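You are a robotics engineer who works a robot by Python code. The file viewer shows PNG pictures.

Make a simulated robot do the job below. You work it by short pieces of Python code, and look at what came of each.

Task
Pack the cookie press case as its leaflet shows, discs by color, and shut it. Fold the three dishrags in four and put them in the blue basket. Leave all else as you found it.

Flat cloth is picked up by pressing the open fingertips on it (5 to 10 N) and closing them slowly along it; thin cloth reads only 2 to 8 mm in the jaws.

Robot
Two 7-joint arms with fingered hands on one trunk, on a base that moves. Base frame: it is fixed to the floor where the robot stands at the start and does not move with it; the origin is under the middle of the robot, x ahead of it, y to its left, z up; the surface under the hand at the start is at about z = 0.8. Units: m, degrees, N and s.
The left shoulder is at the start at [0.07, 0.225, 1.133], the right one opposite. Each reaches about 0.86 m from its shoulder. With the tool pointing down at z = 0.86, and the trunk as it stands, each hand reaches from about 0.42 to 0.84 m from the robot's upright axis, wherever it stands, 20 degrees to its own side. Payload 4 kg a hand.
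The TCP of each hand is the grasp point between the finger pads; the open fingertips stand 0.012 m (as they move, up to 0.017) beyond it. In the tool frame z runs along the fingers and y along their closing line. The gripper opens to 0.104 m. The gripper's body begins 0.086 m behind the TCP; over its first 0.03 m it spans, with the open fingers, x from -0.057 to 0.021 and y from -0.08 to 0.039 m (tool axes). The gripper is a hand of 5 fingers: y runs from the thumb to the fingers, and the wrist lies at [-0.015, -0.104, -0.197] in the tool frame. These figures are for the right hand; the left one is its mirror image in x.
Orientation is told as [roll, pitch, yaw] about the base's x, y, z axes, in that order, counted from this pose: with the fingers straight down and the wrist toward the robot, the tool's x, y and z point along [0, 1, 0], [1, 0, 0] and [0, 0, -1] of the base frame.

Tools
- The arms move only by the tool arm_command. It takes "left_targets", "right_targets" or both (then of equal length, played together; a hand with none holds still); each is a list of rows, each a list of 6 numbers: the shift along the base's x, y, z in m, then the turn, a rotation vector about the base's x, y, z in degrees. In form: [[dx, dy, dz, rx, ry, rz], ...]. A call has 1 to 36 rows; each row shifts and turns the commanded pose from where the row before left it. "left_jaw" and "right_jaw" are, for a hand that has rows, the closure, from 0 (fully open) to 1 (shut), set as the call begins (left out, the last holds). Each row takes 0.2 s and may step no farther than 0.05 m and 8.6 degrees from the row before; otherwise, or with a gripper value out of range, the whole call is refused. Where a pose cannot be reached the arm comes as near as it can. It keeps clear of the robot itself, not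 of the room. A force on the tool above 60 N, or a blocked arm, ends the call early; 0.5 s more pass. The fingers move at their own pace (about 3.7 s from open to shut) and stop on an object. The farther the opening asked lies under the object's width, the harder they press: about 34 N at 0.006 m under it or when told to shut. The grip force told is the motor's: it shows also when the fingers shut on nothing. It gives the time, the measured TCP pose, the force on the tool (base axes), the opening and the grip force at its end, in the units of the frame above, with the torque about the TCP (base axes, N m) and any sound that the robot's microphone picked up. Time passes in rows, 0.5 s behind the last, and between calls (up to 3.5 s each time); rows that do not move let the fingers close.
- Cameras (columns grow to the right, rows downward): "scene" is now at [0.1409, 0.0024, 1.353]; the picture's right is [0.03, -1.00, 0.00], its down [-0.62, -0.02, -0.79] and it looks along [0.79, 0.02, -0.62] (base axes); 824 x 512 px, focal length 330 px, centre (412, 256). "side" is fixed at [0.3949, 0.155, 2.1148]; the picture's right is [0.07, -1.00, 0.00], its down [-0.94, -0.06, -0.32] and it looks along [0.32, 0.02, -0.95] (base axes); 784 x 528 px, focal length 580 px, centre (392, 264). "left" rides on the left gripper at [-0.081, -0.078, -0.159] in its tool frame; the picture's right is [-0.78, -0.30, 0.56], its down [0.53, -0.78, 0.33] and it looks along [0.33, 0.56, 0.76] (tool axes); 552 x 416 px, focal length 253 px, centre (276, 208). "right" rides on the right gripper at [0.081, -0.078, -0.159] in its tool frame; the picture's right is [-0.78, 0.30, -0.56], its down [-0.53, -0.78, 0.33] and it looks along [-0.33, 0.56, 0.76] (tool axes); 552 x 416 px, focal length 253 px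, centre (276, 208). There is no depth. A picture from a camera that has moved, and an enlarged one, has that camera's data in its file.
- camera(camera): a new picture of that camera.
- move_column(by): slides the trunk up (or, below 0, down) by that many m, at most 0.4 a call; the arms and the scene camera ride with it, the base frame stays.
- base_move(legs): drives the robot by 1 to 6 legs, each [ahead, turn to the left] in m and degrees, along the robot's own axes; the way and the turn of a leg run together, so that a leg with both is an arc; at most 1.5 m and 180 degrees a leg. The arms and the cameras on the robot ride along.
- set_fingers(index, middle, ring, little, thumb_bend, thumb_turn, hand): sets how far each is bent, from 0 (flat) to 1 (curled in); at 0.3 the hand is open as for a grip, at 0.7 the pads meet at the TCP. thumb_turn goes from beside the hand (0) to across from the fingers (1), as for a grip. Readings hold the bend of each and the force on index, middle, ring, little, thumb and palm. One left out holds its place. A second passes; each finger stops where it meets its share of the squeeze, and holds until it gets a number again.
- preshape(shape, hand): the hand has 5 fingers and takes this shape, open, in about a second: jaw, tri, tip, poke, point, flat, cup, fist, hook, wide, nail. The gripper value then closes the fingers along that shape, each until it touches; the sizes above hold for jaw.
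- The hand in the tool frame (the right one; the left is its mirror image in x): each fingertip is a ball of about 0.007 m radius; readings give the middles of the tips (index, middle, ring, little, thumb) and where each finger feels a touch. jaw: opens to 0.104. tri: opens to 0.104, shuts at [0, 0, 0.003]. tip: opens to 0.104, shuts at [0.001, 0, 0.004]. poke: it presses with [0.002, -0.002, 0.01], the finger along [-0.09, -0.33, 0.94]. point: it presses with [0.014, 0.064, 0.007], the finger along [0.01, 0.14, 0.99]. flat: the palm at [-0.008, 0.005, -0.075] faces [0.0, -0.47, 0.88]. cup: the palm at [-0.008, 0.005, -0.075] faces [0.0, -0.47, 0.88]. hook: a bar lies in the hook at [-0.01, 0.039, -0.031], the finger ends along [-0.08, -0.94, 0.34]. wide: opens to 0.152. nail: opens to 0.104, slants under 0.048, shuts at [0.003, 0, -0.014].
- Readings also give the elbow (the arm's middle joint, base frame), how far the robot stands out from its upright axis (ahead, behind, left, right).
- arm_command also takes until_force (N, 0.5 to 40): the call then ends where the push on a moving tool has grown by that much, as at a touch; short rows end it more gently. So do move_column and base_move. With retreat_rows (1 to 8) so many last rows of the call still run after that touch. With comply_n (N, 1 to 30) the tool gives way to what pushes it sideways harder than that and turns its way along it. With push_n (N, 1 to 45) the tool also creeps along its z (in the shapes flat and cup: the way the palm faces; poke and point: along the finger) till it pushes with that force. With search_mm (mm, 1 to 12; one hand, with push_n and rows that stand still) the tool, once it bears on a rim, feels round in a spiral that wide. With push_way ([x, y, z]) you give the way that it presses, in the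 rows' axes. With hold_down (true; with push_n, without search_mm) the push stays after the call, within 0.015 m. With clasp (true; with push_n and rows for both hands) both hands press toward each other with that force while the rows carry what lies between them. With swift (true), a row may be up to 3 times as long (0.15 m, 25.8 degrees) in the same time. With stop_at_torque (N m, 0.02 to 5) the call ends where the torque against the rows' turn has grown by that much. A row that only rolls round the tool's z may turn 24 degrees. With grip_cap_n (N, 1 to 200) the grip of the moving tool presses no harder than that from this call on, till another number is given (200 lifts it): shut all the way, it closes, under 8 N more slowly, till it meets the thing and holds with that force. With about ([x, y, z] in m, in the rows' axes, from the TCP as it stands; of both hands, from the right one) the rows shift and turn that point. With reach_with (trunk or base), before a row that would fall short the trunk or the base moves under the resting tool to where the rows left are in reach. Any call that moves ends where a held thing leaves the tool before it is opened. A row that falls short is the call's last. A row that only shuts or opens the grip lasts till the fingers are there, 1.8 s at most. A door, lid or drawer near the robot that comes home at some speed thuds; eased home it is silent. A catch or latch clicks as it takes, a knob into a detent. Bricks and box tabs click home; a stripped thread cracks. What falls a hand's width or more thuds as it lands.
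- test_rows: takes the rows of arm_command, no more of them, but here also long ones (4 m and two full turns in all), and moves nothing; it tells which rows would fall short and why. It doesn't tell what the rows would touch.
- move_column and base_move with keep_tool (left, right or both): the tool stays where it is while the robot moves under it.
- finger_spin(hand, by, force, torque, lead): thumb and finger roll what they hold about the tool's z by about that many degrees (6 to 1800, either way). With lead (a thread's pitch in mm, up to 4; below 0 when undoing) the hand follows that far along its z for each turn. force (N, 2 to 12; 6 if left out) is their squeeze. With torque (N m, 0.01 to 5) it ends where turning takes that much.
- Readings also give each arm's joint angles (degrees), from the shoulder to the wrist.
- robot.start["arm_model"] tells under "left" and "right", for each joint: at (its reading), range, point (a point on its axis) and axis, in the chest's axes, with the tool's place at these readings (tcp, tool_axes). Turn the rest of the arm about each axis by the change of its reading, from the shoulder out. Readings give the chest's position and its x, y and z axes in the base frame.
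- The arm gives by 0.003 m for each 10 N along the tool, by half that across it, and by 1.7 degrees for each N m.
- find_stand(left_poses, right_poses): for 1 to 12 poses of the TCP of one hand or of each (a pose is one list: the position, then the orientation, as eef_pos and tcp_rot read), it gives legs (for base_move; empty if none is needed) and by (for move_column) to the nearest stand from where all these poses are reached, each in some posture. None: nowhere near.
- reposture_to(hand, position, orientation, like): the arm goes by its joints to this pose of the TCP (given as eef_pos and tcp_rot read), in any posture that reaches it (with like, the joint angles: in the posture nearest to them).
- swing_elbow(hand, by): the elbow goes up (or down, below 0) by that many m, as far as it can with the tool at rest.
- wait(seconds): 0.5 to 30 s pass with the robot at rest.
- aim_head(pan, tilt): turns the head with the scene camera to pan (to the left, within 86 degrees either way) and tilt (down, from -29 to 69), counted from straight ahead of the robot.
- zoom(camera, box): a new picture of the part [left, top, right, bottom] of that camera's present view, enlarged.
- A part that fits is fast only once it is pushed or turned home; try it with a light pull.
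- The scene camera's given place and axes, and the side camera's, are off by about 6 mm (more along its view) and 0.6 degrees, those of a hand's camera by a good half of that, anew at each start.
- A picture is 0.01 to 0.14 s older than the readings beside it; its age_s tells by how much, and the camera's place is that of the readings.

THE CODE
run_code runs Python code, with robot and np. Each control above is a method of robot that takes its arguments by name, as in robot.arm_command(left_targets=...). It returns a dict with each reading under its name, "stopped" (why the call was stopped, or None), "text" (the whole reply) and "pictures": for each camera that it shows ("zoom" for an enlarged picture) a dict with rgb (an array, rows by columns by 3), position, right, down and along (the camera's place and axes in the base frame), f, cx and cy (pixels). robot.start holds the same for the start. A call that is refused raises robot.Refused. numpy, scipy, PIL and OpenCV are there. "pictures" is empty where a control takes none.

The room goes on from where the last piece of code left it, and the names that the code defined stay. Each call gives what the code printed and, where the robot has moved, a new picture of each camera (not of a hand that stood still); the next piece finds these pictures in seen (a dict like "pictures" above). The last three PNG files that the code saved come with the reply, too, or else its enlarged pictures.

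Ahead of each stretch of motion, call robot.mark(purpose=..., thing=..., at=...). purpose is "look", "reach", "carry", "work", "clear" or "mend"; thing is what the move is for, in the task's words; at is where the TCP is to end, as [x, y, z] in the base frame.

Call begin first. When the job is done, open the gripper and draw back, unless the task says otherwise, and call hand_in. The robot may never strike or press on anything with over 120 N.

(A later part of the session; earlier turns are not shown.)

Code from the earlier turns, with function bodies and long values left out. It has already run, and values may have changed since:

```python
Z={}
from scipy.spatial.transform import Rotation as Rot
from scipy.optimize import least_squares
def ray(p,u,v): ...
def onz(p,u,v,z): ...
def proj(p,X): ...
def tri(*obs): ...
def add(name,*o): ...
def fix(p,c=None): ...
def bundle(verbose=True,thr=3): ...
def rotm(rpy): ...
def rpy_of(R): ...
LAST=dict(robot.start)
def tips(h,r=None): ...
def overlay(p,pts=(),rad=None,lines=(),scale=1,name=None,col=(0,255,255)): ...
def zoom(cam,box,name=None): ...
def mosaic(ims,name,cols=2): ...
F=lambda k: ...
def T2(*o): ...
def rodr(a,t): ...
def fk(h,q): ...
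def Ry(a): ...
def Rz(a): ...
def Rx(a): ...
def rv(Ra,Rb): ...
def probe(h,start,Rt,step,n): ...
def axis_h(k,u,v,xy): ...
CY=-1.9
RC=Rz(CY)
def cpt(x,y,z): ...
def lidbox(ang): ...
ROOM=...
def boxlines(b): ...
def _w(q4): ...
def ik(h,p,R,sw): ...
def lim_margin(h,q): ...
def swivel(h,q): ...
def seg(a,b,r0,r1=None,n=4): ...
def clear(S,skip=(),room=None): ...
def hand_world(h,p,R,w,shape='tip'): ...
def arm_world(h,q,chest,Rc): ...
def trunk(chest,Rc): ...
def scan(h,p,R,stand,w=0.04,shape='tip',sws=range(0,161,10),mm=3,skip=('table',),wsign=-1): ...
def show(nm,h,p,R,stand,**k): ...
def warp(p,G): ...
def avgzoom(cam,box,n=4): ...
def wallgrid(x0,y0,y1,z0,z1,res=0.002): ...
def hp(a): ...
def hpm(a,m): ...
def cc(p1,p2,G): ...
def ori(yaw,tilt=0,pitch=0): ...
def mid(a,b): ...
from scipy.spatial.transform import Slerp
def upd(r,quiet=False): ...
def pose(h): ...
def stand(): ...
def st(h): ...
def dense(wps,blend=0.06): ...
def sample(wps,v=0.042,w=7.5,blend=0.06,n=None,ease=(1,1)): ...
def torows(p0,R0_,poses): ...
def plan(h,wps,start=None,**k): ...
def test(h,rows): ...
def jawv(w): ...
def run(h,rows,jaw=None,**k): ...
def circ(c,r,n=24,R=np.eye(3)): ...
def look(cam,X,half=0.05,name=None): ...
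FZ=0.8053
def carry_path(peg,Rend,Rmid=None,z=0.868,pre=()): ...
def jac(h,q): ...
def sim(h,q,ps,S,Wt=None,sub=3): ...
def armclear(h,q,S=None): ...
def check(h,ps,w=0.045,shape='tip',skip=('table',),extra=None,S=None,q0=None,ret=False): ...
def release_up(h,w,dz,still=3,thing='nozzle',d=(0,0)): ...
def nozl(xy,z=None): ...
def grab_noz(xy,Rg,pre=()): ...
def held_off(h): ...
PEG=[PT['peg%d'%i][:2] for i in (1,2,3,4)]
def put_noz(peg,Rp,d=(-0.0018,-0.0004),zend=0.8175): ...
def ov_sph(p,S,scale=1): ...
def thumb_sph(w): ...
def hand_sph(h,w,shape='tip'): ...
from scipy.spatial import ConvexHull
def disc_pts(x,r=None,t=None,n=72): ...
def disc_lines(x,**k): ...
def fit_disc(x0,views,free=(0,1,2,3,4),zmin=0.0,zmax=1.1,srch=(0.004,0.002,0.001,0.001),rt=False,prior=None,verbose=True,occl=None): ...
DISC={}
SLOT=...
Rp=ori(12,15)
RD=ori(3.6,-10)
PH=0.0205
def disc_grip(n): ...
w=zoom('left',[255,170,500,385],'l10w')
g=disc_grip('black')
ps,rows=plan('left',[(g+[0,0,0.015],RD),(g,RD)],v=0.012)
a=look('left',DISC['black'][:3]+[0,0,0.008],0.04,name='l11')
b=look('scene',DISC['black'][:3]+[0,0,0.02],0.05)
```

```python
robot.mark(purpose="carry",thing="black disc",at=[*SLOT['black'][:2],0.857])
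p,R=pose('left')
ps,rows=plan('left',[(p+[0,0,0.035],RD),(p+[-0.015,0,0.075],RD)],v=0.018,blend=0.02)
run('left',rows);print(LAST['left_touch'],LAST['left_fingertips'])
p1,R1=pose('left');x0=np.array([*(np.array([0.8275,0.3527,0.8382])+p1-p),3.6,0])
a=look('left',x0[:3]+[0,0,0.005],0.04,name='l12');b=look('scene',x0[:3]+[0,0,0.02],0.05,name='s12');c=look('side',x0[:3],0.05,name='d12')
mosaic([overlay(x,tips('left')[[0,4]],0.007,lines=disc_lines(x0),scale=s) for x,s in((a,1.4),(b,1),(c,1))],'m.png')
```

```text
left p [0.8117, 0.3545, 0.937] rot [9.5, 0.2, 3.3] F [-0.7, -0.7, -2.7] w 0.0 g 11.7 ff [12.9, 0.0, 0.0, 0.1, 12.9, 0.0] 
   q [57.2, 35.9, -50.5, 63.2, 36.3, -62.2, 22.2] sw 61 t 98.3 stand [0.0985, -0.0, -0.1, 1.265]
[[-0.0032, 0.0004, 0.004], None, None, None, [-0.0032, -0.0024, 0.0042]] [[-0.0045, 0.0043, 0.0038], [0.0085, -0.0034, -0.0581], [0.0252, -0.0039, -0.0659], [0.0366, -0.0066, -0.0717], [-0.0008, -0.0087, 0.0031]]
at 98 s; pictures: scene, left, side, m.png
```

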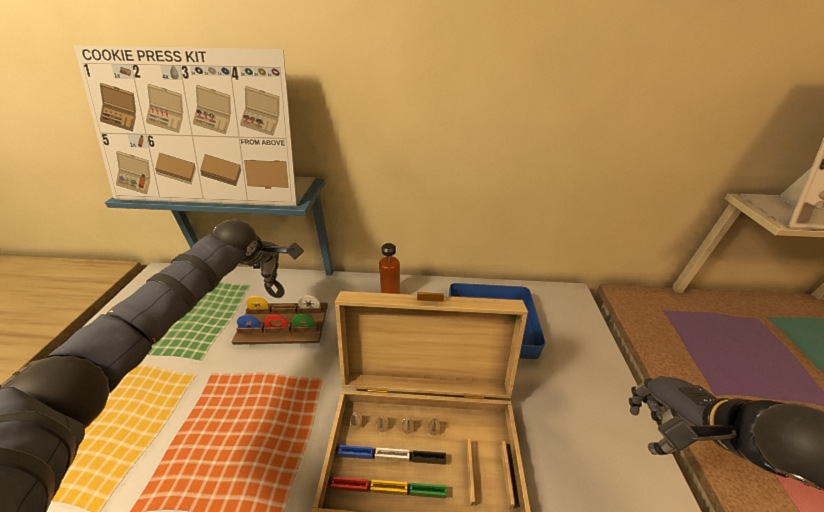

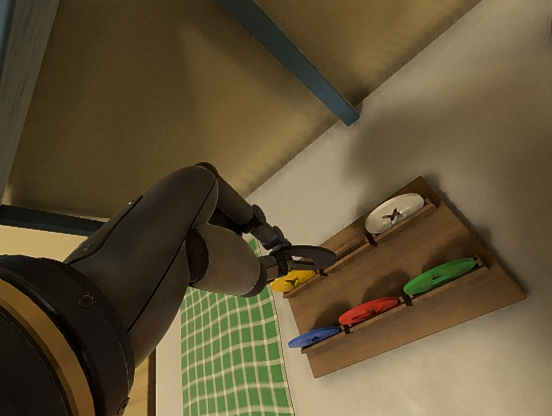

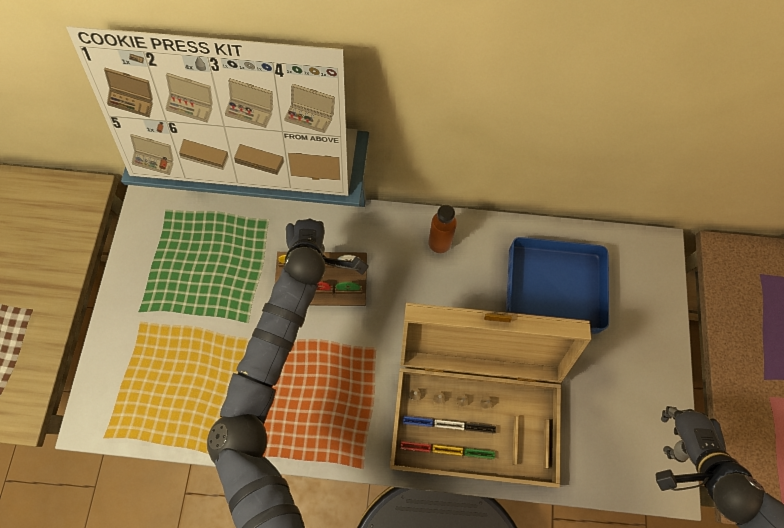

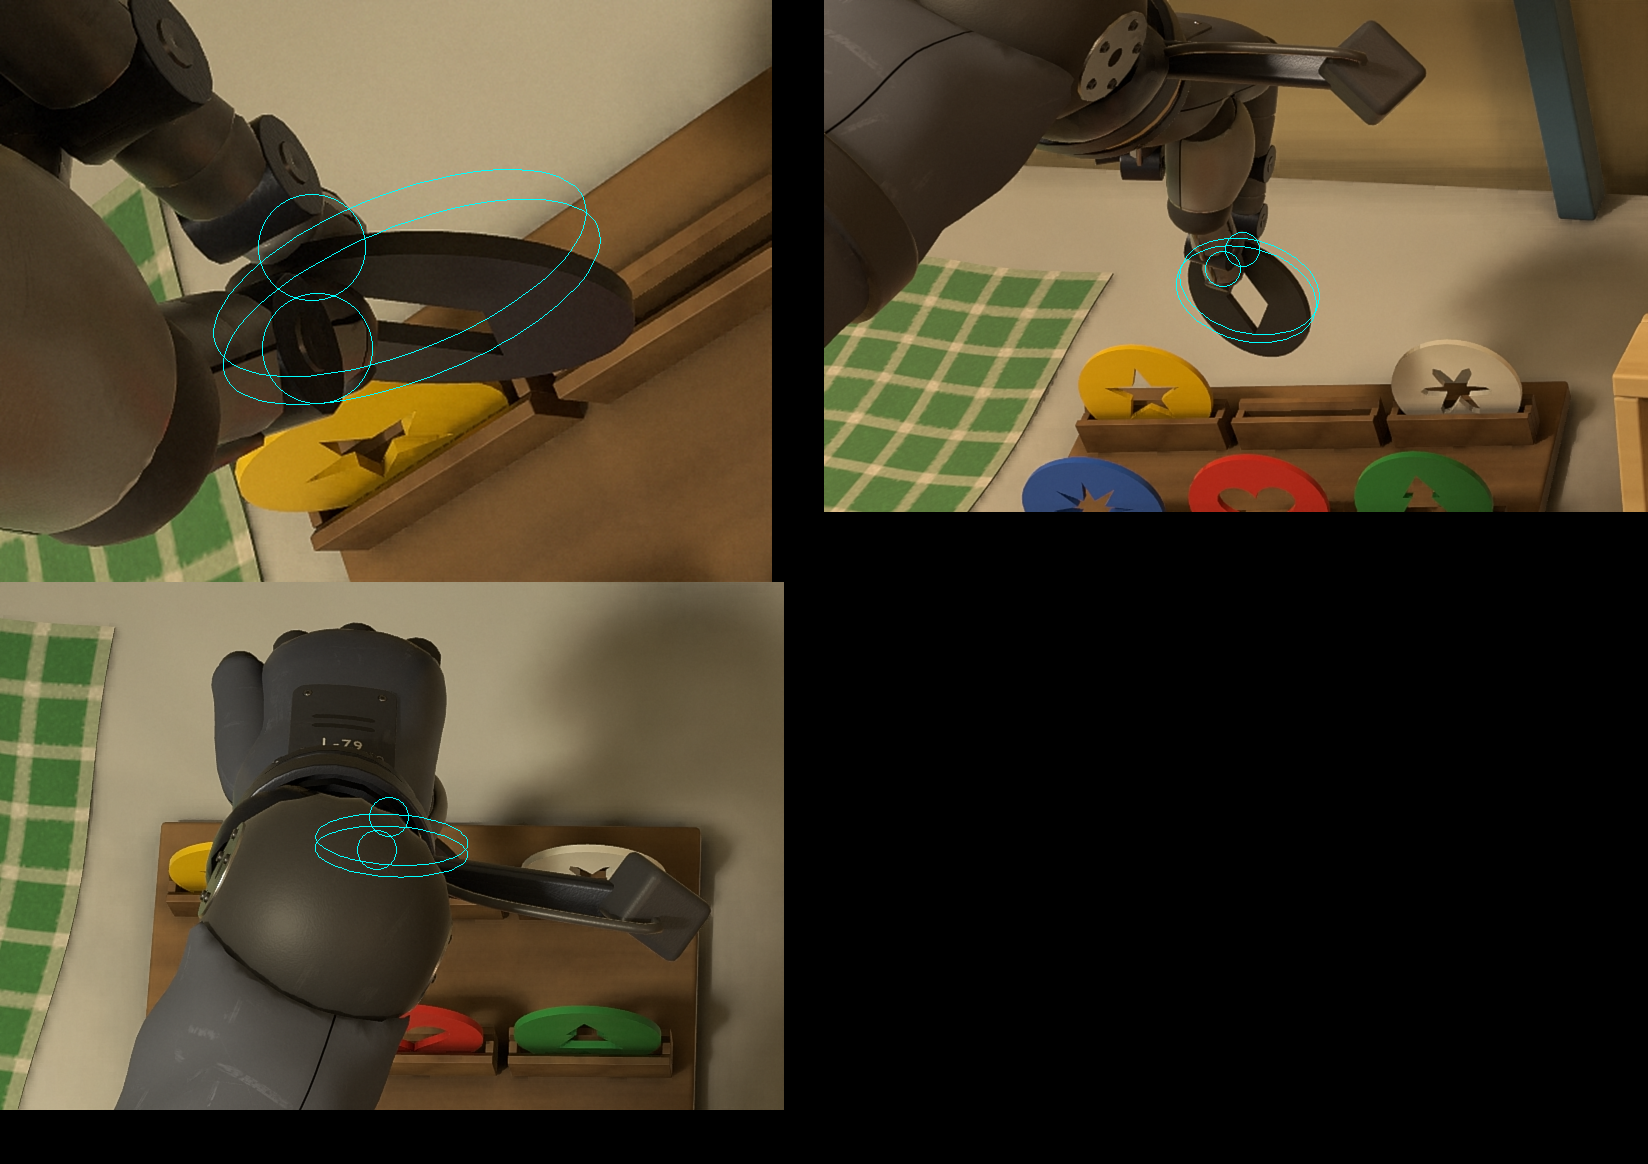

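```python
def fit_pts(x0,obs,prior=None):
    """obs: (picture,[(u,v)...]) silhouette points"""
    def res(y):
        x=y*[.001,.001,.001,1,1];P,_=disc_pts(x,n=180);r=[]
        for p,pts in obs:
            q=fix(p);uv=proj(q,P);eq=ConvexHull(uv).equations;k=q['f']/((x[:3]-q['position'])@q['along'])
            r+=list((np.array(pts)@eq[:,:2].T+eq[:,2]).max(1)/k*1000)
        return np.array(r)
    s=least_squares(res,np.array(x0)/[.001,.001,.001,1,1],diff_step=None);print('rms',np.sqrt(np.mean(s.fun**2)));return s.x*[.001,.001,.001,1,1]
x=fit_pts(x0,[(Z['l12'],np.array([(380,233),(450,231),(520,238),(590,260),(625,285),(635,315),(615,350),(560,371),(480,381),(400,379),(228,290)])/1.4),(Z['s12'],np.array([(1187,280),(1200,316),(1232,346),(1270,356),(1300,345),(1311,318),(1300,280),(1275,253)])-[824,0])]);print(x)
occ=lambda vi,uv: (vi==0 and uv[0]<385/1.4) or (vi==1 and uv[1]<270 and uv[0]<450)
x=fit_disc(x,[Z['l12'],Z['s12']],zmin=-1.1,srch=(0.001,0.001),occl=occ)
mosaic([overlay(Z[k],lines=disc_lines(x),scale=s) for k,s in(('l12',1.4),('s12',1))],'m.png')
p,R=pose('left');Rd=Rz(x[3])@Ry(x[4]);HELD=(R.T@(x[:3]-p),R.T@Rd[:,0]);print(HELD)
```

```text
rms 0.4618298608406598
[  0.8083   0.3503   0.9127 -15.9189   8.5038]
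[  0.8086   0.3506   0.9123 -16.5946   8.2406   0.0277   0.0046] n 94 med 0.07
(array([-0.0077, -0.0032,  0.0237]), array([-0.3553,  0.9311,  0.0826]))
at 98 s; pictures: m.png
```

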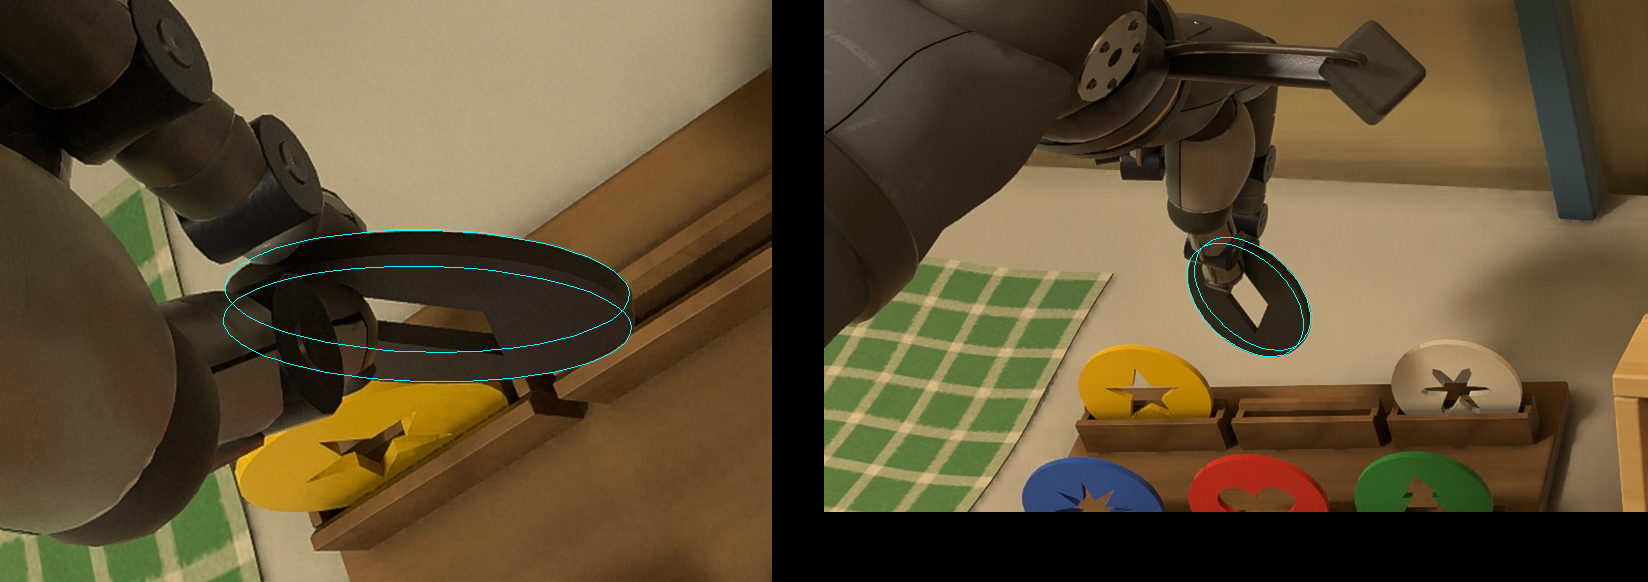

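```python
def held_from(x,h='left'):
    p,R=pose(h);return (R.T@(x[:3]-p),R.T@(Rz(x[3])@Ry(x[4])))
def held_pred(H,h='left',at=None):
    p,R=at or pose(h);n=R@H[1][:,0]
    return np.array([*(p+R@H[0]),np.degrees(np.arctan2(n[1],n[0])),-np.degrees(np.arcsin(n[2]))])
def hand_for(H,c,yaw=CY,roll=0):
    R=Rz(yaw)@Rx(roll)@H[1].T;return np.array(c)-R@H[0],R
def disc_extra(H): return [list(H[0]+H[1]@np.array([0,0.024*np.cos(a),0.024*np.sin(a)]))+[0.004] for a in np.linspace(0,2*np.pi,10,endpoint=False)]
def slot_lines(n):
    c=SLOT[n];return [[c+RC@np.array([a*0.0072,b*0.03125,0]) for a,b in((1,1),(1,-1),(-1,-1),(-1,1),(1,1))],[c+RC@np.array([0,-0.03125,0]),c+RC@np.array([0,0.03125,0])]]
HELD=held_from(x)
ROOM['discs']=(np.array([0.796,0.348,0.84]),Rz(3.6),np.array([0.036,0.098,0.027]))
ROOM['noz']=(np.array([0.5345,0.0345,0.826]),RC,np.array([0.012,0.09,0.021]))
def carry_disc(n,hover=0.865):
    pe,Re=hand_for(HELD,[*SLOT[n][:2],hover]);p,R=pose('left')
    Rm=Slerp([0,1],Rot.from_matrix([R,Re]))([0.5,0.9]).as_matrix()
    wps=[([0.60,0.28,0.945],Rm[0]),([pe[0]+0.005,0.17,0.935],Rm[1]),(pe+[0,0,0.035],Re),(pe,Re)] if pe[1]<0.08 else [([0.58,0.27,0.945],Rm[0]),(pe+[0,0,0.04],Re),(pe,Re)]
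    ps,rows=plan('left',wps,blend=[0]+[0.08]*(len(wps)-2)+[0.025,0],v=0.038)
    check('left',ps,w=0.005,extra=disc_extra(HELD))
    if test('left',rows): return run('left',rows)
def view_held(n,x=None):
    x=held_pred(HELD) if x is None else x
    a=look('left',x[:3]-[0,0,0.012],0.045,name='lh');b=look('scene',x[:3],0.05,name='sh')
    mosaic([overlay(v,lines=disc_lines(x)+slot_lines(n),scale=s) for v,s in((a,1.5),(b,1))],'m.png')
carry_disc('black');print(LAST['left_fingertips']);view_held('black')
```

```text
left 18 rows; hand (0.0192, 'discs', 57, 0) arm (0.1152, 'cF', 7, 17) self (0.0762, 13) lim (-11, 'j6', 15) err 0.0000 end sw 35 [31.0, 3.0, -79.0, 109.0, -16.0, -121.0, 83.0]
test: every row is in reach
left p [0.4757, -0.0268, 0.89] rot [7.0, -7.9, 18.1] F [0.9, 0.2, -0.1] w 0.0 g 12.3 ff [13.9, 0.0, 0.1, 0.1, 13.9, 0.0] 
   q [15.0, -2.2, -66.1, 109.3, -36.0, -113.9, 65.5] sw 15 t 102.8 stand [0.0985, -0.0004, -0.1, 1.2648]
[[-0.0045, 0.0043, 0.0038], [0.0085, -0.0034, -0.0581], [0.0252, -0.0039, -0.0659], [0.0366, -0.0066, -0.0717], [-0.0019, -0.008, 0.0025]]
at 103 s; pictures: scene, left, side, m.png
```

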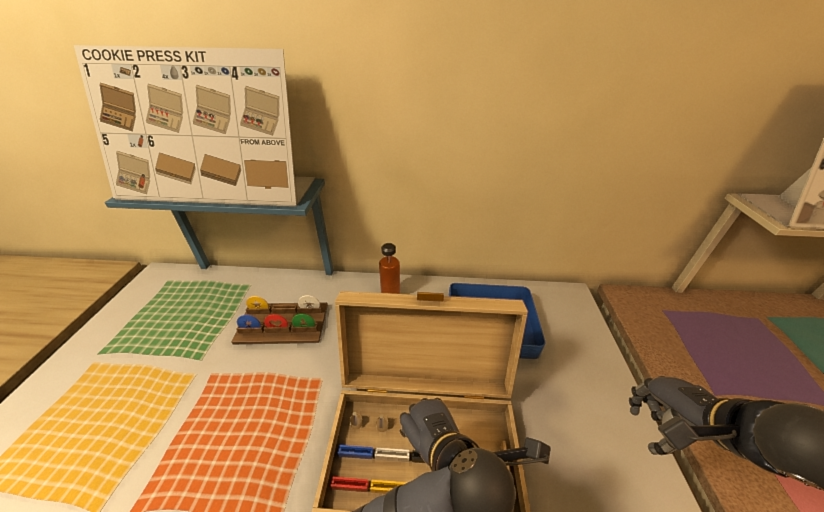

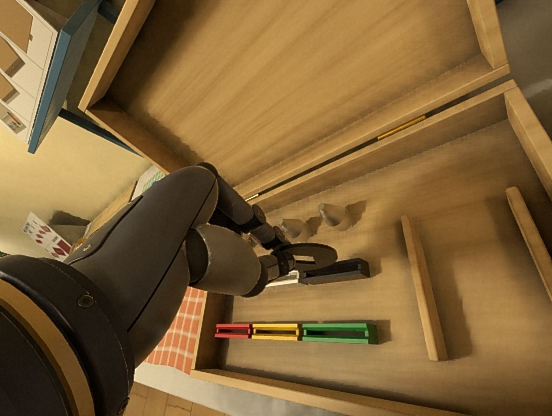

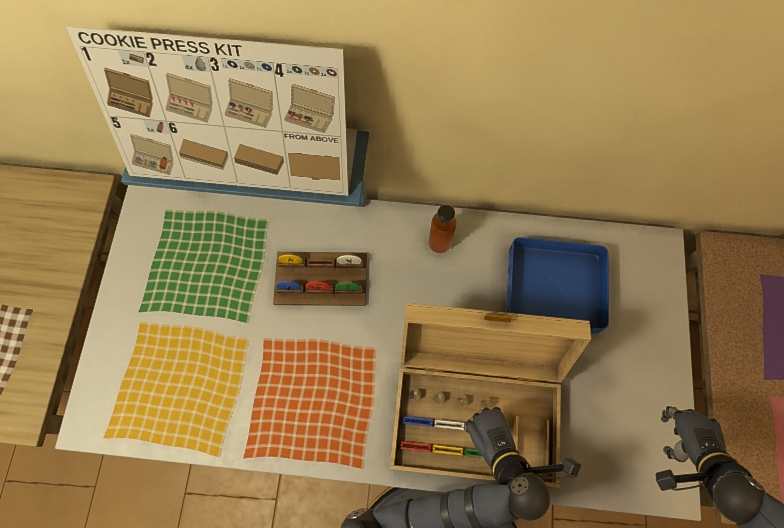

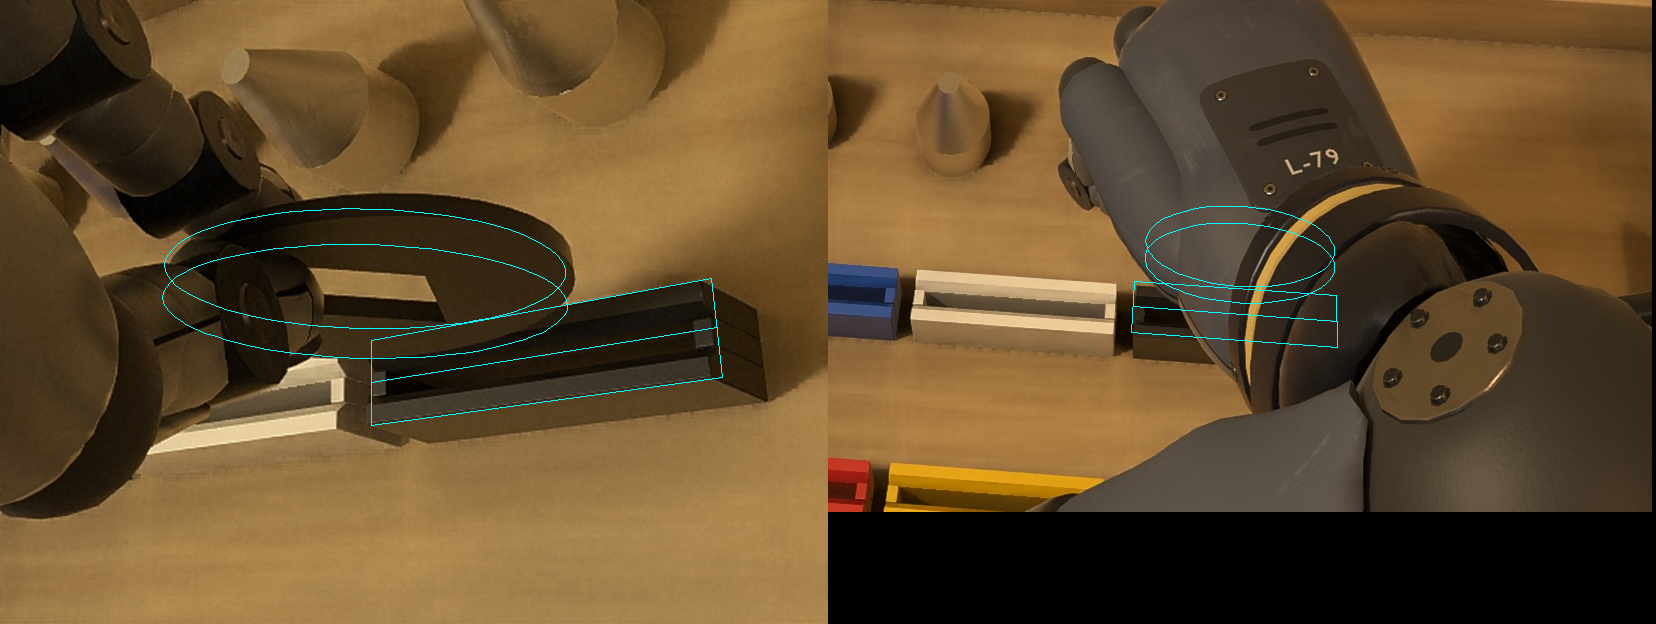

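```python
def fit_pts(x0,obs,prior=None):
    def res(y):
        x=y*[.001,.001,.001,1,1];P,_=disc_pts(x,n=180);r=[]
        for p,pts in obs:
            q=fix(p);uv=proj(q,P);eq=ConvexHull(uv).equations;k=q['f']/((x[:3]-q['position'])@q['along'])
            r+=list((np.array(pts)@eq[:,:2].T+eq[:,2]).max(1)/k*1000/0.2)
        if prior is not None: r+=list(prior(x))
        return np.array(r)
    s=least_squares(res,np.array(x0)/[.001,.001,.001,1,1]);print('rms',np.sqrt(np.mean(s.fun**2)),'sd',np.sqrt(np.diag(np.linalg.inv(s.jac.T@s.jac))));return s.x*[.001,.001,.001,1,1]
p,R=pose('left')
# pinch point from the first two-view fit: where the disc plane passes between the tips
tp=np.array([-0.0027,-0.002,0.0035]);print('plane dist',(tp-HELD[0])@HELD[1][:,0],'radial',np.linalg.norm(tp-HELD[0]))
pin=p+R@(tp-((tp-HELD[0])@HELD[1][:,0])*HELD[1][:,0]);rad0=np.linalg.norm(pin-(p+R@HELD[0]))
def pr(x):
    n=(Rz(x[3])@Ry(x[4]))[:,0];return [((pin-x[:3])@n)/0.0006,(np.linalg.norm(pin-x[:3])-rad0)/0.001]
x=fit_pts(held_pred(HELD),[(Z['lh'],np.array([(310,199),(350,194),(400,193),(460,197),(520,211),(555,229),(571,255),(575,280),(562,306),(520,331),(460,346),(400,355),(350,358),(168,262)])/1.5)],pr);print(x)
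b=zoom('left',[252,222,344,291]);overlay(b,lines=disc_lines(x),scale=1.8,name='m.png')
```

```text
plane dist -0.00232133474471323 radial 0.020871882906756973
rms 0.466955597737217 sd [0.2402 0.3696 0.5546 0.3305 0.2393]
[ 0.4779 -0.0329  0.8663  1.7866 -0.971 ]
at 103 s; pictures: m.png
```

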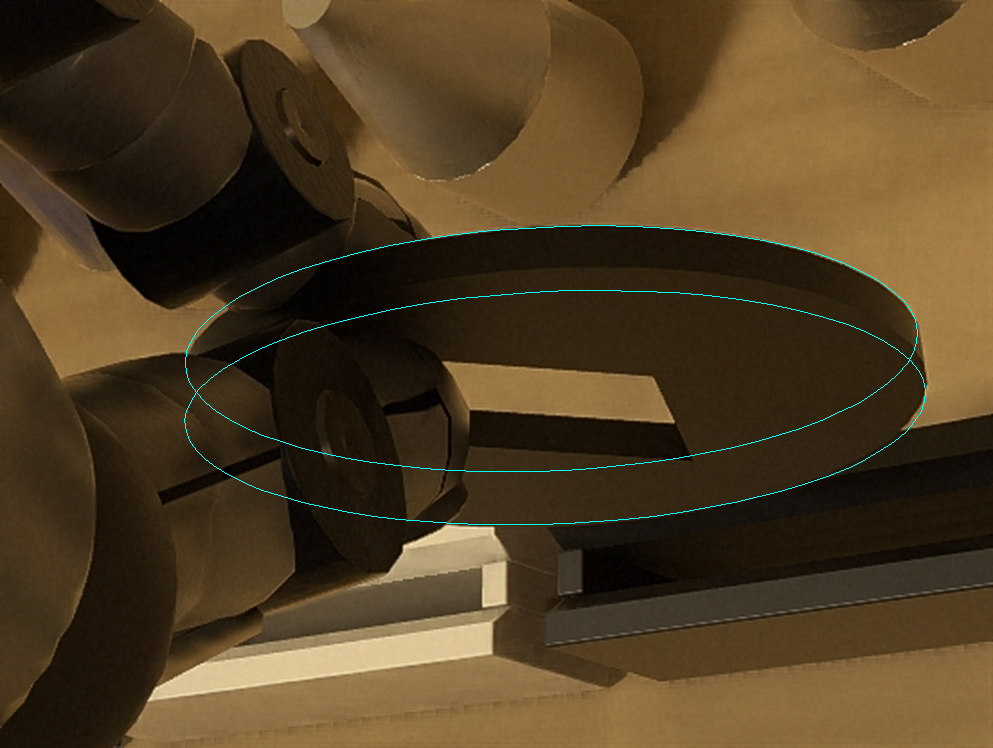

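```python
DT=0.003;DR=0.0279
x=fit_pts(x,[(Z['lh'],np.array([(310,199),(350,194),(400,193),(460,197),(520,211),(555,229),(571,255),(575,280),(562,306),(520,331),(460,346),(400,355),(350,358),(168,262)])/1.5)],pr);print(x)
overlay(b,lines=disc_lines(x),scale=1.8,name='m0.png')
HELD=held_from(x)
def insert(n,dy=0.0):
    c=np.array([SLOT[n][0],SLOT[n][1]+dy,0])
    wps=[hand_for(HELD,c+[0,0,z]) for z in (0.856,0.8315)]
    ps,rows=plan('left',wps,v=0.005,w=2.5,blend=0.002)
    check('left',ps,w=0.005)
    r=run('left',rows,until_force=5);x=held_pred(HELD);print('disc',x,'slot',SLOT[n]);return x
x=insert('black',0.0007);view_held('black')
```

```text
rms 0.5159836798437859 sd [0.2523 0.3763 0.5731 0.3158 0.2411]
[ 0.4778 -0.0331  0.8664  2.693   0.4329]
left 9 rows; hand (0.0261, 'noz', 1, 8) arm (0.1193, 'cF', 9, 0) self (0.049, 0) lim (2, 'j6', 0) err 0.0000 end sw 16 [13.0, 2.0, -67.0, 108.0, -34.0, -106.0, 67.0]
STOPPED: stopped in row 9 (left hand): the force on the tool changed by as much as was asked; the commanded pose now lies on the row's line, as far along as the tool got
left p [0.4762, -0.0247, 0.8584] rot [6.5, -8.2, 13.7] F [-0.8, 1.2, 1.0] w 0.0 g 12.2 ff [14.0, 0.0, 0.0, 0.0, 14.3, 0.0] 
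   q [13.0, 1.5, -66.8, 108.1, -34.5, -106.2, 66.8] sw 15 t 105.2 stand [0.0983, -0.0002, -0.1, 1.2647]
disc [ 0.4779 -0.0313  0.8349 -1.7786  0.0119] slot [ 0.4773 -0.0315  0.8232]
at 105 s; pictures: scene, left, side, m0.png, m.png
```

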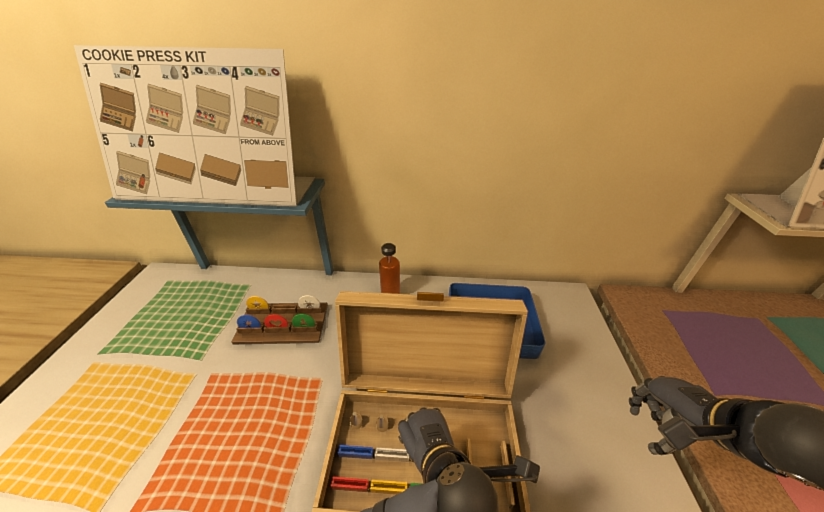

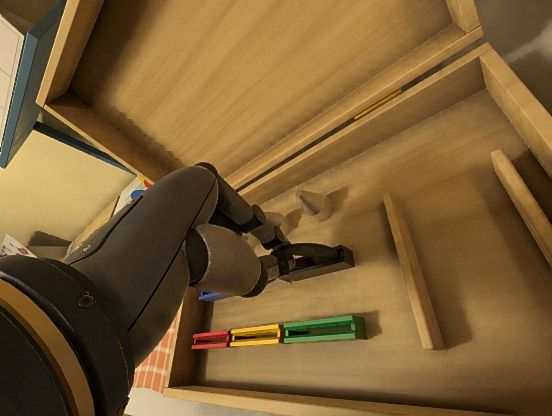

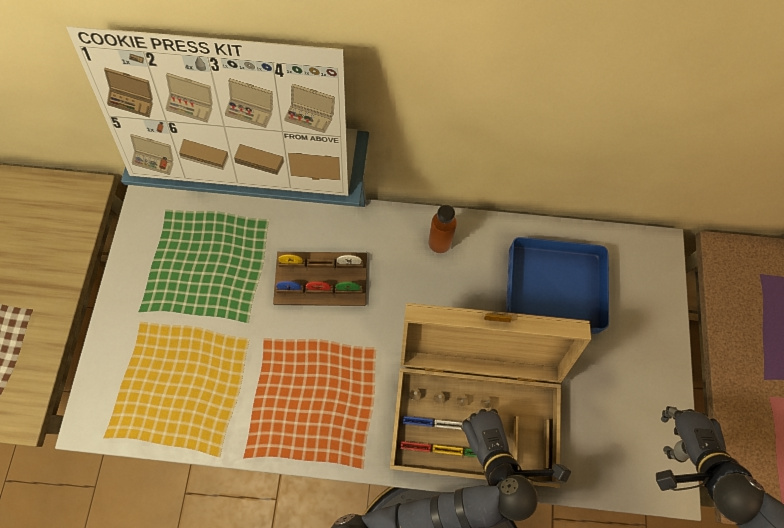

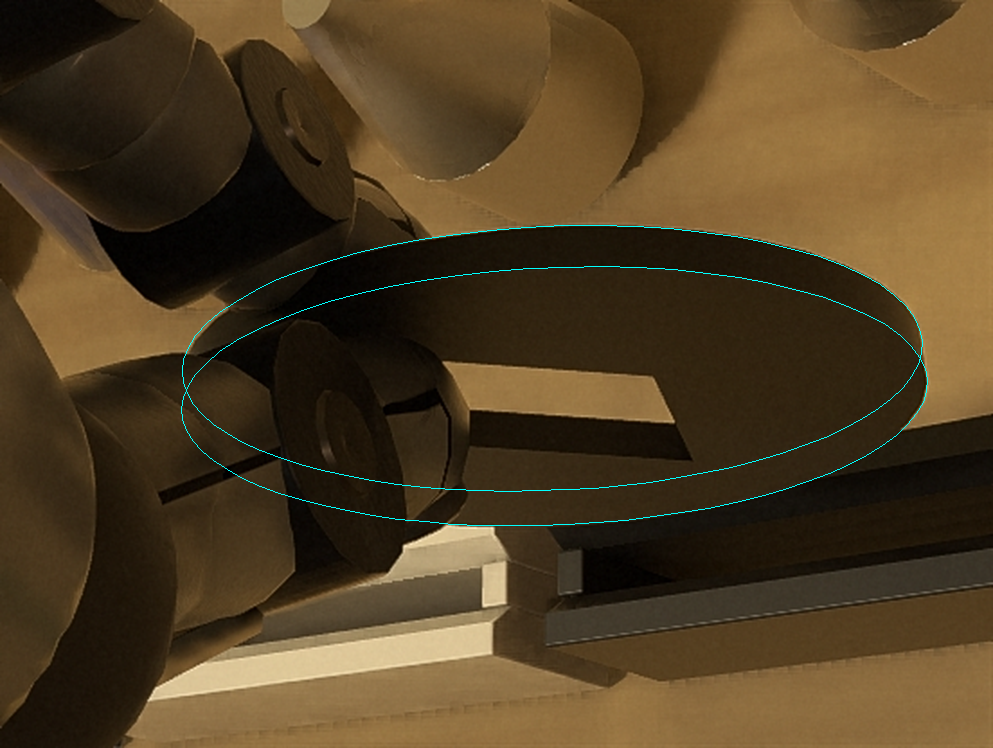

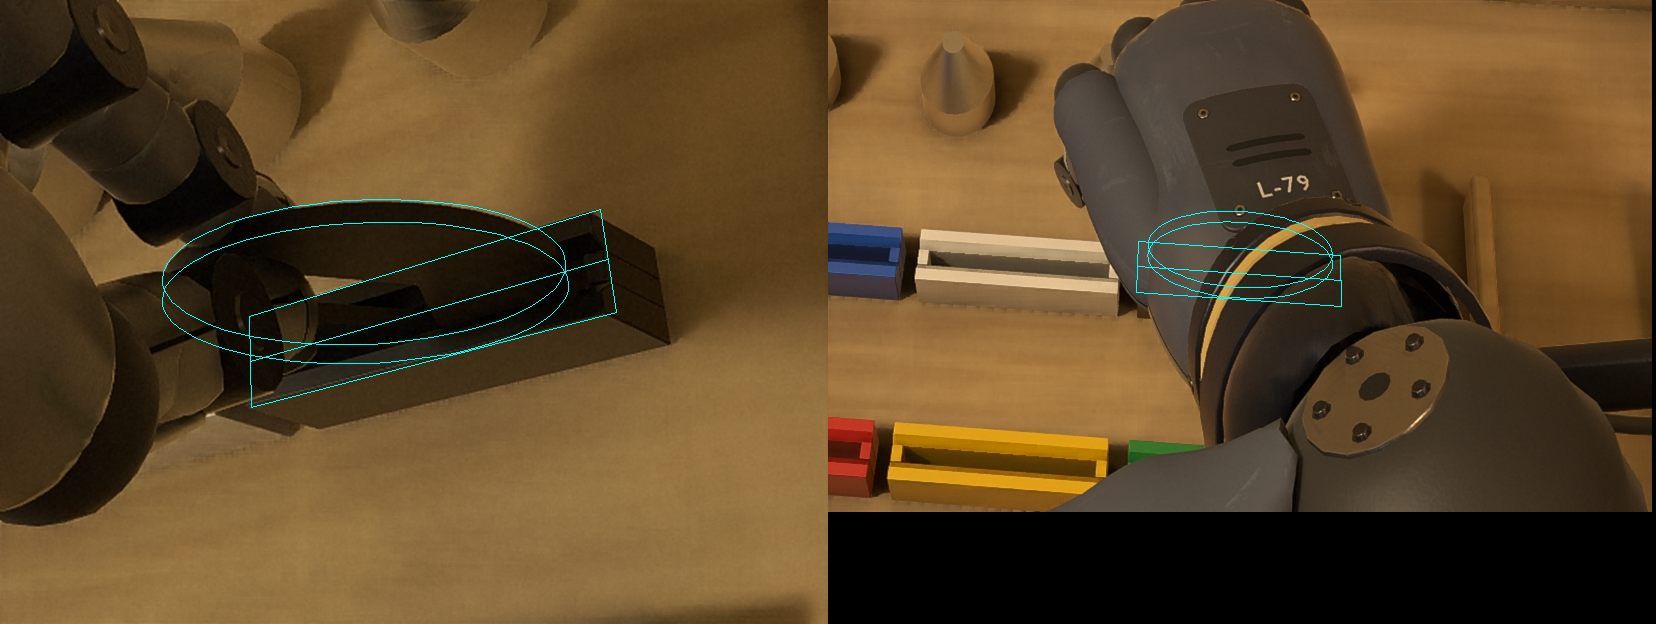

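```python
V2=[Z[k] for k in ('dl','ds','rack_sd','rack_l','l10w')]
for n in ('white','green','red','blue','yellow'):
    print(n,DISC[n][:3],end=' ');DISC[n]=fit_disc(DISC[n],V2 if n!='yellow' else V2[:3],free=(0,1,2),zmin=0.05,srch=(0.002,0.001,0.001))
release_up('left',0.022,0.04,still=3,thing='black disc')
x0=np.array([*SLOT['black'][:2],0.834,CY,0]);a=look('left',x0[:3],0.045);ia=overlay(a,lines=disc_lines(x0),scale=1.4)
RD=ori(3.6,-3);PH=0.0195
def disc_grip(n): return np.array([*DISC[n][:2],0.838+PH])-RD@np.array([0.002,-0.0005,0.0035])
g=disc_grip('white')
robot.mark(purpose="reach",thing="white disc",at=g.tolist())
upd(robot.preshape(shape='tri',hand='left'));print(LAST['left_width'],LAST['left_fingertips'])
ps,rows=plan('left',[([0.50,0.17,0.93],ori(8,-5,3)),([0.62,0.28,0.94],RD),(g+[0,0,0.07],RD),(g+[0,0,0.028],RD)],blend=[0,0.08,0.08,0.03,0],v=0.038)
check('left',ps,w=0.06,shape='tri');test('left',rows)
ia.save('m.png')
```

```text
white [0.8311 0.2849 0.8382] [0.8329 0.2856 0.8358 3.6    0.     0.0279 0.003 ] n 172 med 0.32
green [0.7671 0.2806 0.8382] [0.7678 0.2812 0.8381 3.6    0.     0.0279 0.003 ] n 180 med 0.39
red [0.7632 0.3488 0.8382] [0.7638 0.3494 0.8379 3.6    0.     0.0279 0.003 ] n 180 med 0.44
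blue [0.7591 0.4155 0.8382] [0.76   0.4178 0.8368 3.6    0.     0.0279 0.003 ] n 143 med 0.49
yellow [0.8232 0.4204 0.8382] [0.8251 0.4226 0.8342 3.6    0.     0.0279 0.003 ] n 108 med 0.35
left p [0.4755, -0.0247, 0.8986] rot [6.4, -8.2, 13.7] F [-0.2, -0.7, -1.4] w 0.0198 g 0.1 ff [0.0, 0.0, 0.0, 0.1, 0.0, 0.0] 
   q [14.7, -0.4, -65.9, 113.0, -35.1, -111.9, 61.8] sw 15 t 107.9 stand [0.0984, -0.0004, -0.1, 1.2648]
0.0963 [[-0.0088, 0.0581, 0.0032], [0.0095, 0.0539, 0.0036], [0.0253, -0.0064, -0.0552], [0.0371, -0.0076, -0.0622], [0.0001, -0.0588, 0.0028]]
left 18 rows; hand (0.0104, 'discs', 26, 17) arm (0.0949, 'shelf', 17, 16) self (0.0445, 1) lim (3, 'j6', 0) err 0.0000 end sw 37 [50.0, 20.0, -30.0, 53.0, 23.0, -60.0, 16.0]
test: every row is in reach
at 109 s; pictures: scene, left, side, m.png
```

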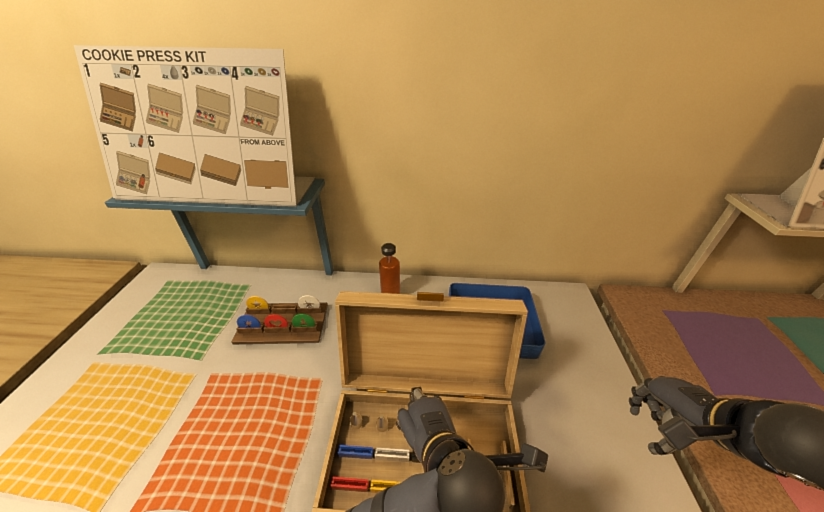

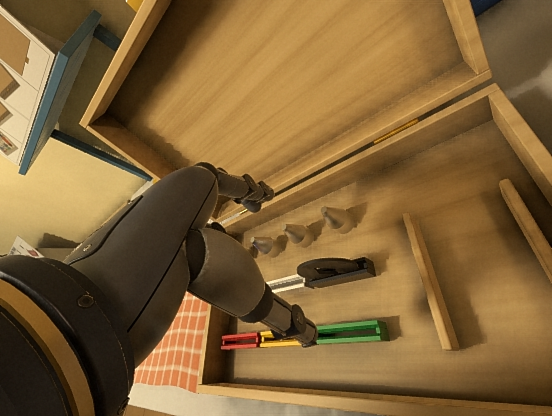

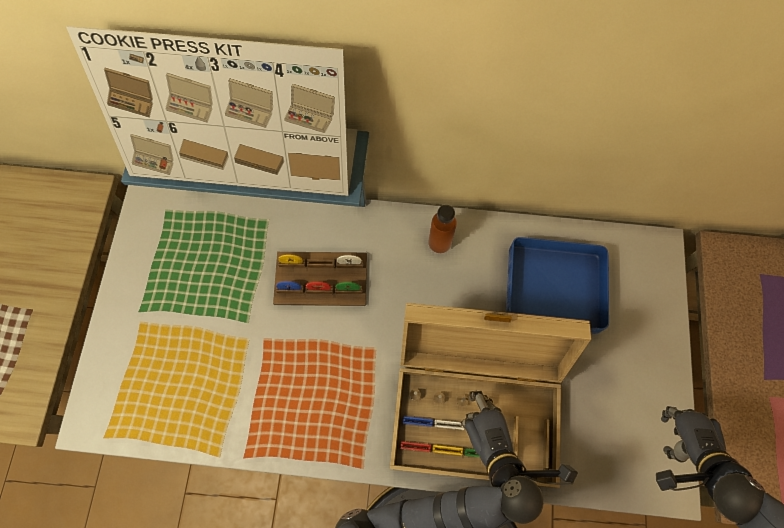

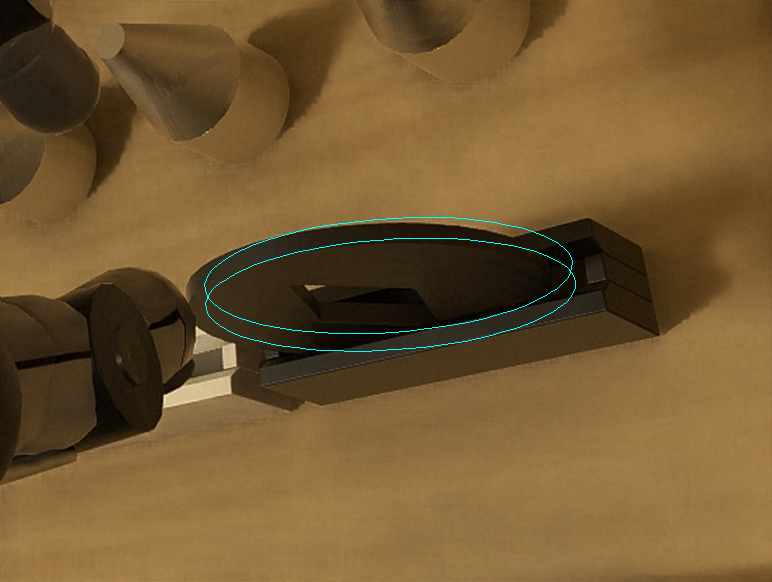

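```python
for n in ('white','green','red','blue','yellow'):
    DISC[n][2]=0.838;print(n,end=' ');DISC[n]=fit_disc(DISC[n],V2 if n!='yellow' else V2[:3],free=(0,1),zmin=0.05,srch=(0.002,0.001,0.001))
g=disc_grip('white')
ps,rows=plan('left',[([0.50,0.17,0.93],ori(8,-5,3)),([0.62,0.28,0.94],RD),(g+[0,0,0.07],RD),(g+[0,0,0.028],RD)],blend=[0,0.08,0.08,0.03,0],v=0.038)
run('left',rows,jaw=jawv(0.028));print(LAST['left_fingertips'])
def view_pick(n):
    a=look('left',DISC[n][:3]+[0,0,0.02],0.05,name='lp');b=look('scene',DISC[n][:3]+[0,0,0.02],0.05)
    mosaic([overlay(x,tips('left')[[0,1,4]],0.007,lines=disc_lines(DISC[n]),scale=s) for x,s in((a,1.4),(b,1))],'m.png')
view_pick('white')
```

```text
white [0.8318 0.2848 0.838  3.6    0.     0.0279 0.003 ] n 173 med 0.41
green [0.7678 0.2813 0.838  3.6    0.     0.0279 0.003 ] n 180 med 0.40
red [0.7638 0.3494 0.838  3.6    0.     0.0279 0.003 ] n 180 med 0.46
blue [0.7597 0.4175 0.838  3.6    0.     0.0279 0.003 ] n 142 med 0.55
yellow [0.8228 0.4201 0.838  3.6    0.     0.0279 0.003 ] n 108 med 0.37
left p [0.8324, 0.2826, 0.8888] rot [3.4, 0.0, 3.3] F [-1.3, 0.7, 0.1] w 0.0275 g 0.0 ff [0.0, 0.0, 0.0, 0.0, 0.0, 0.0] 
   q [49.9, 19.1, -29.2, 53.4, 21.6, -60.0, 15.1] sw 36 t 113.0 stand [0.0986, -0.0, -0.1, 1.2648]
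[[-0.0096, 0.0217, 0.0037], [0.0096, 0.0205, 0.0033], [0.0253, -0.0064, -0.0552], [0.0363, -0.0085, -0.0621], [0.0001, -0.0212, 0.0027]]
at 113 s; pictures: scene, left, side, m.png
```

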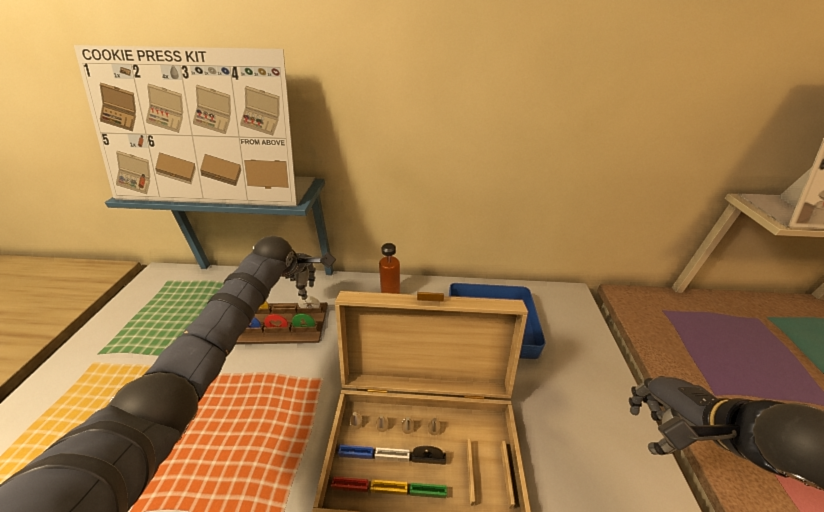

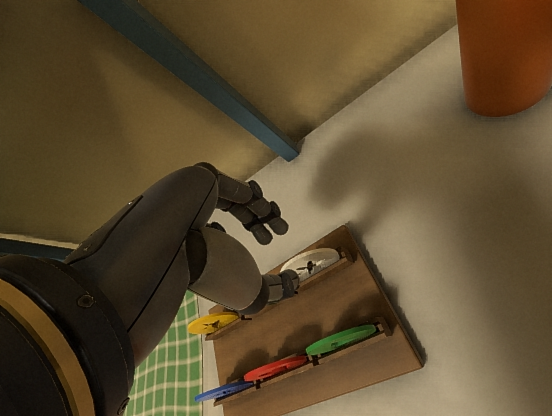

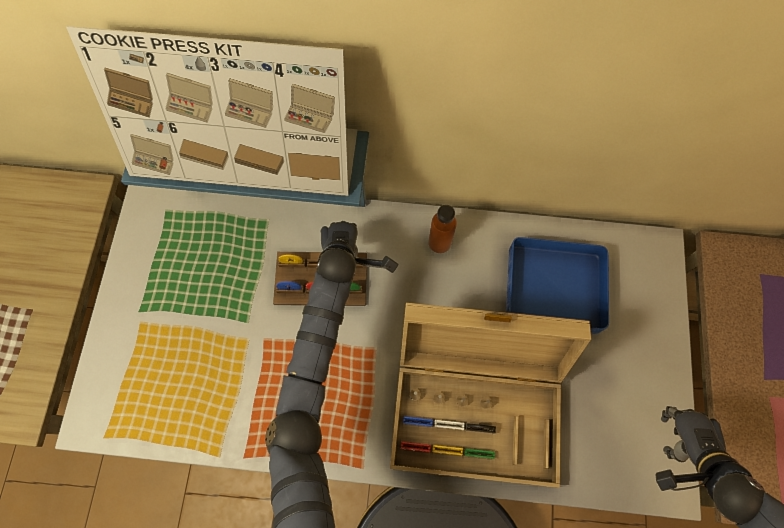

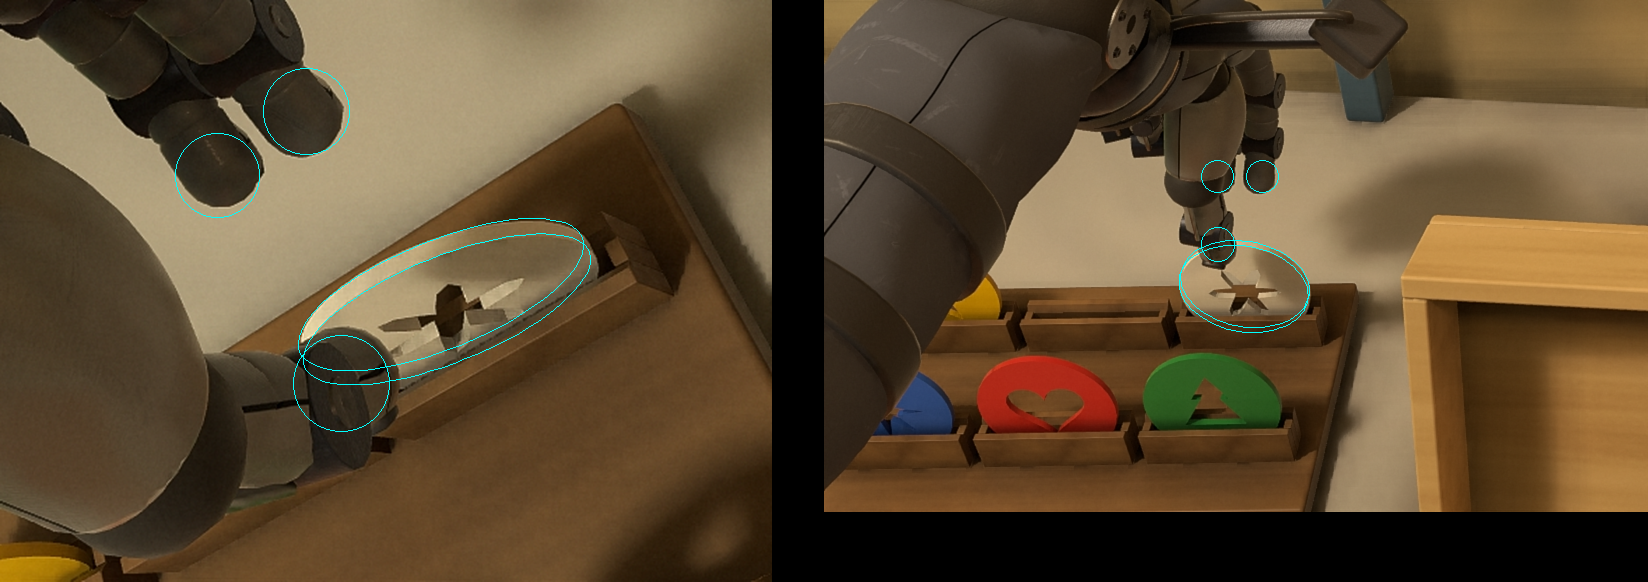

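```python
def disc_grip(n): return np.array([*DISC[n][:2],0.838+PH])-RD@np.array([0.0,0.0005,0.0035])
def pick_disc(n):
    global HELD
    g=disc_grip(n)
    ps,rows=plan('left',[(g+[0,0,0.014],RD),(g,RD)],v=0.012)
    run('left',rows)
    run('left',[[0]*6]*5,jaw=1.0,grip_cap_n=12);print(LAST['left_touch'],LAST['left_fingertips'])
    HELD=held_from(np.array(DISC[n]))
    robot.mark(purpose="carry",thing=n+" disc",at=[*SLOT[n][:2],0.857])
    p,R=pose('left')
    ps,rows=plan('left',[(p+[0,0,0.035],RD),(p+[-0.015,0,0.075],RD)],v=0.018,blend=0.02)
    run('left',rows);print(LAST['left_touch'],LAST['left_fingertips'])
pick_disc('white');view_held('white')
```

```text
left p [0.8311, 0.2851, 0.8604] rot [2.9, 0.0, 3.9] F [-1.1, 1.4, 0.6] w 0.0275 g 0.0 ff [0.1, 0.0, 0.0, 0.0, 0.0, 0.1] 
   q [48.9, 18.1, -29.1, 49.4, 21.2, -55.7, 15.0] sw 35 t 114.4 stand [0.0984, -0.0, -0.1, 1.2648]
left p [0.8313, 0.2851, 0.8607] rot [2.9, 0.0, 3.8] F [-1.1, 1.2, 0.3] w 0.0 g 11.9 ff [4.2, 7.5, 0.0, 0.1, 12.1, 0.1] 
   q [48.9, 18.1, -29.1, 49.5, 21.2, -55.7, 15.0] sw 35 t 116.7 stand [0.0984, -0.0, -0.1, 1.2648]
[[-0.008, 0.002, 0.0032], [0.0083, 0.0018, 0.0039], None, None, [0.0001, -0.0013, 0.0041]] [[-0.0078, 0.0071, 0.004], [0.0085, 0.0059, 0.0042], [0.0249, -0.0067, -0.0632], [0.0353, -0.0075, -0.0679], [0.0006, -0.0065, 0.0022]]
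left p [0.8163, 0.2846, 0.9366] rot [2.9, 0.0, 3.9] F [-0.6, 0.8, -2.1] w 0.0 g 11.9 ff [5.5, 6.9, 0.0, 0.0, 12.4, 0.0] 
   q [49.1, 22.9, -28.8, 64.9, 23.3, -68.9, 17.9] sw 37 t 118.5 stand [0.0986, -0.0001, -0.1, 1.2654]
[[-0.0074, 0.0015, 0.0029], [0.0075, 0.0012, 0.0043], None, None, [-0.0002, -0.0012, 0.0045]] [[-0.0078, 0.0071, 0.004], [0.008, 0.0058, 0.0044], [0.0244, -0.0038, -0.0658], [0.0372, -0.0052, -0.0706], [-0.0005, -0.0057, 0.0029]]
at 119 s; pictures: scene, left, side, m.png
```

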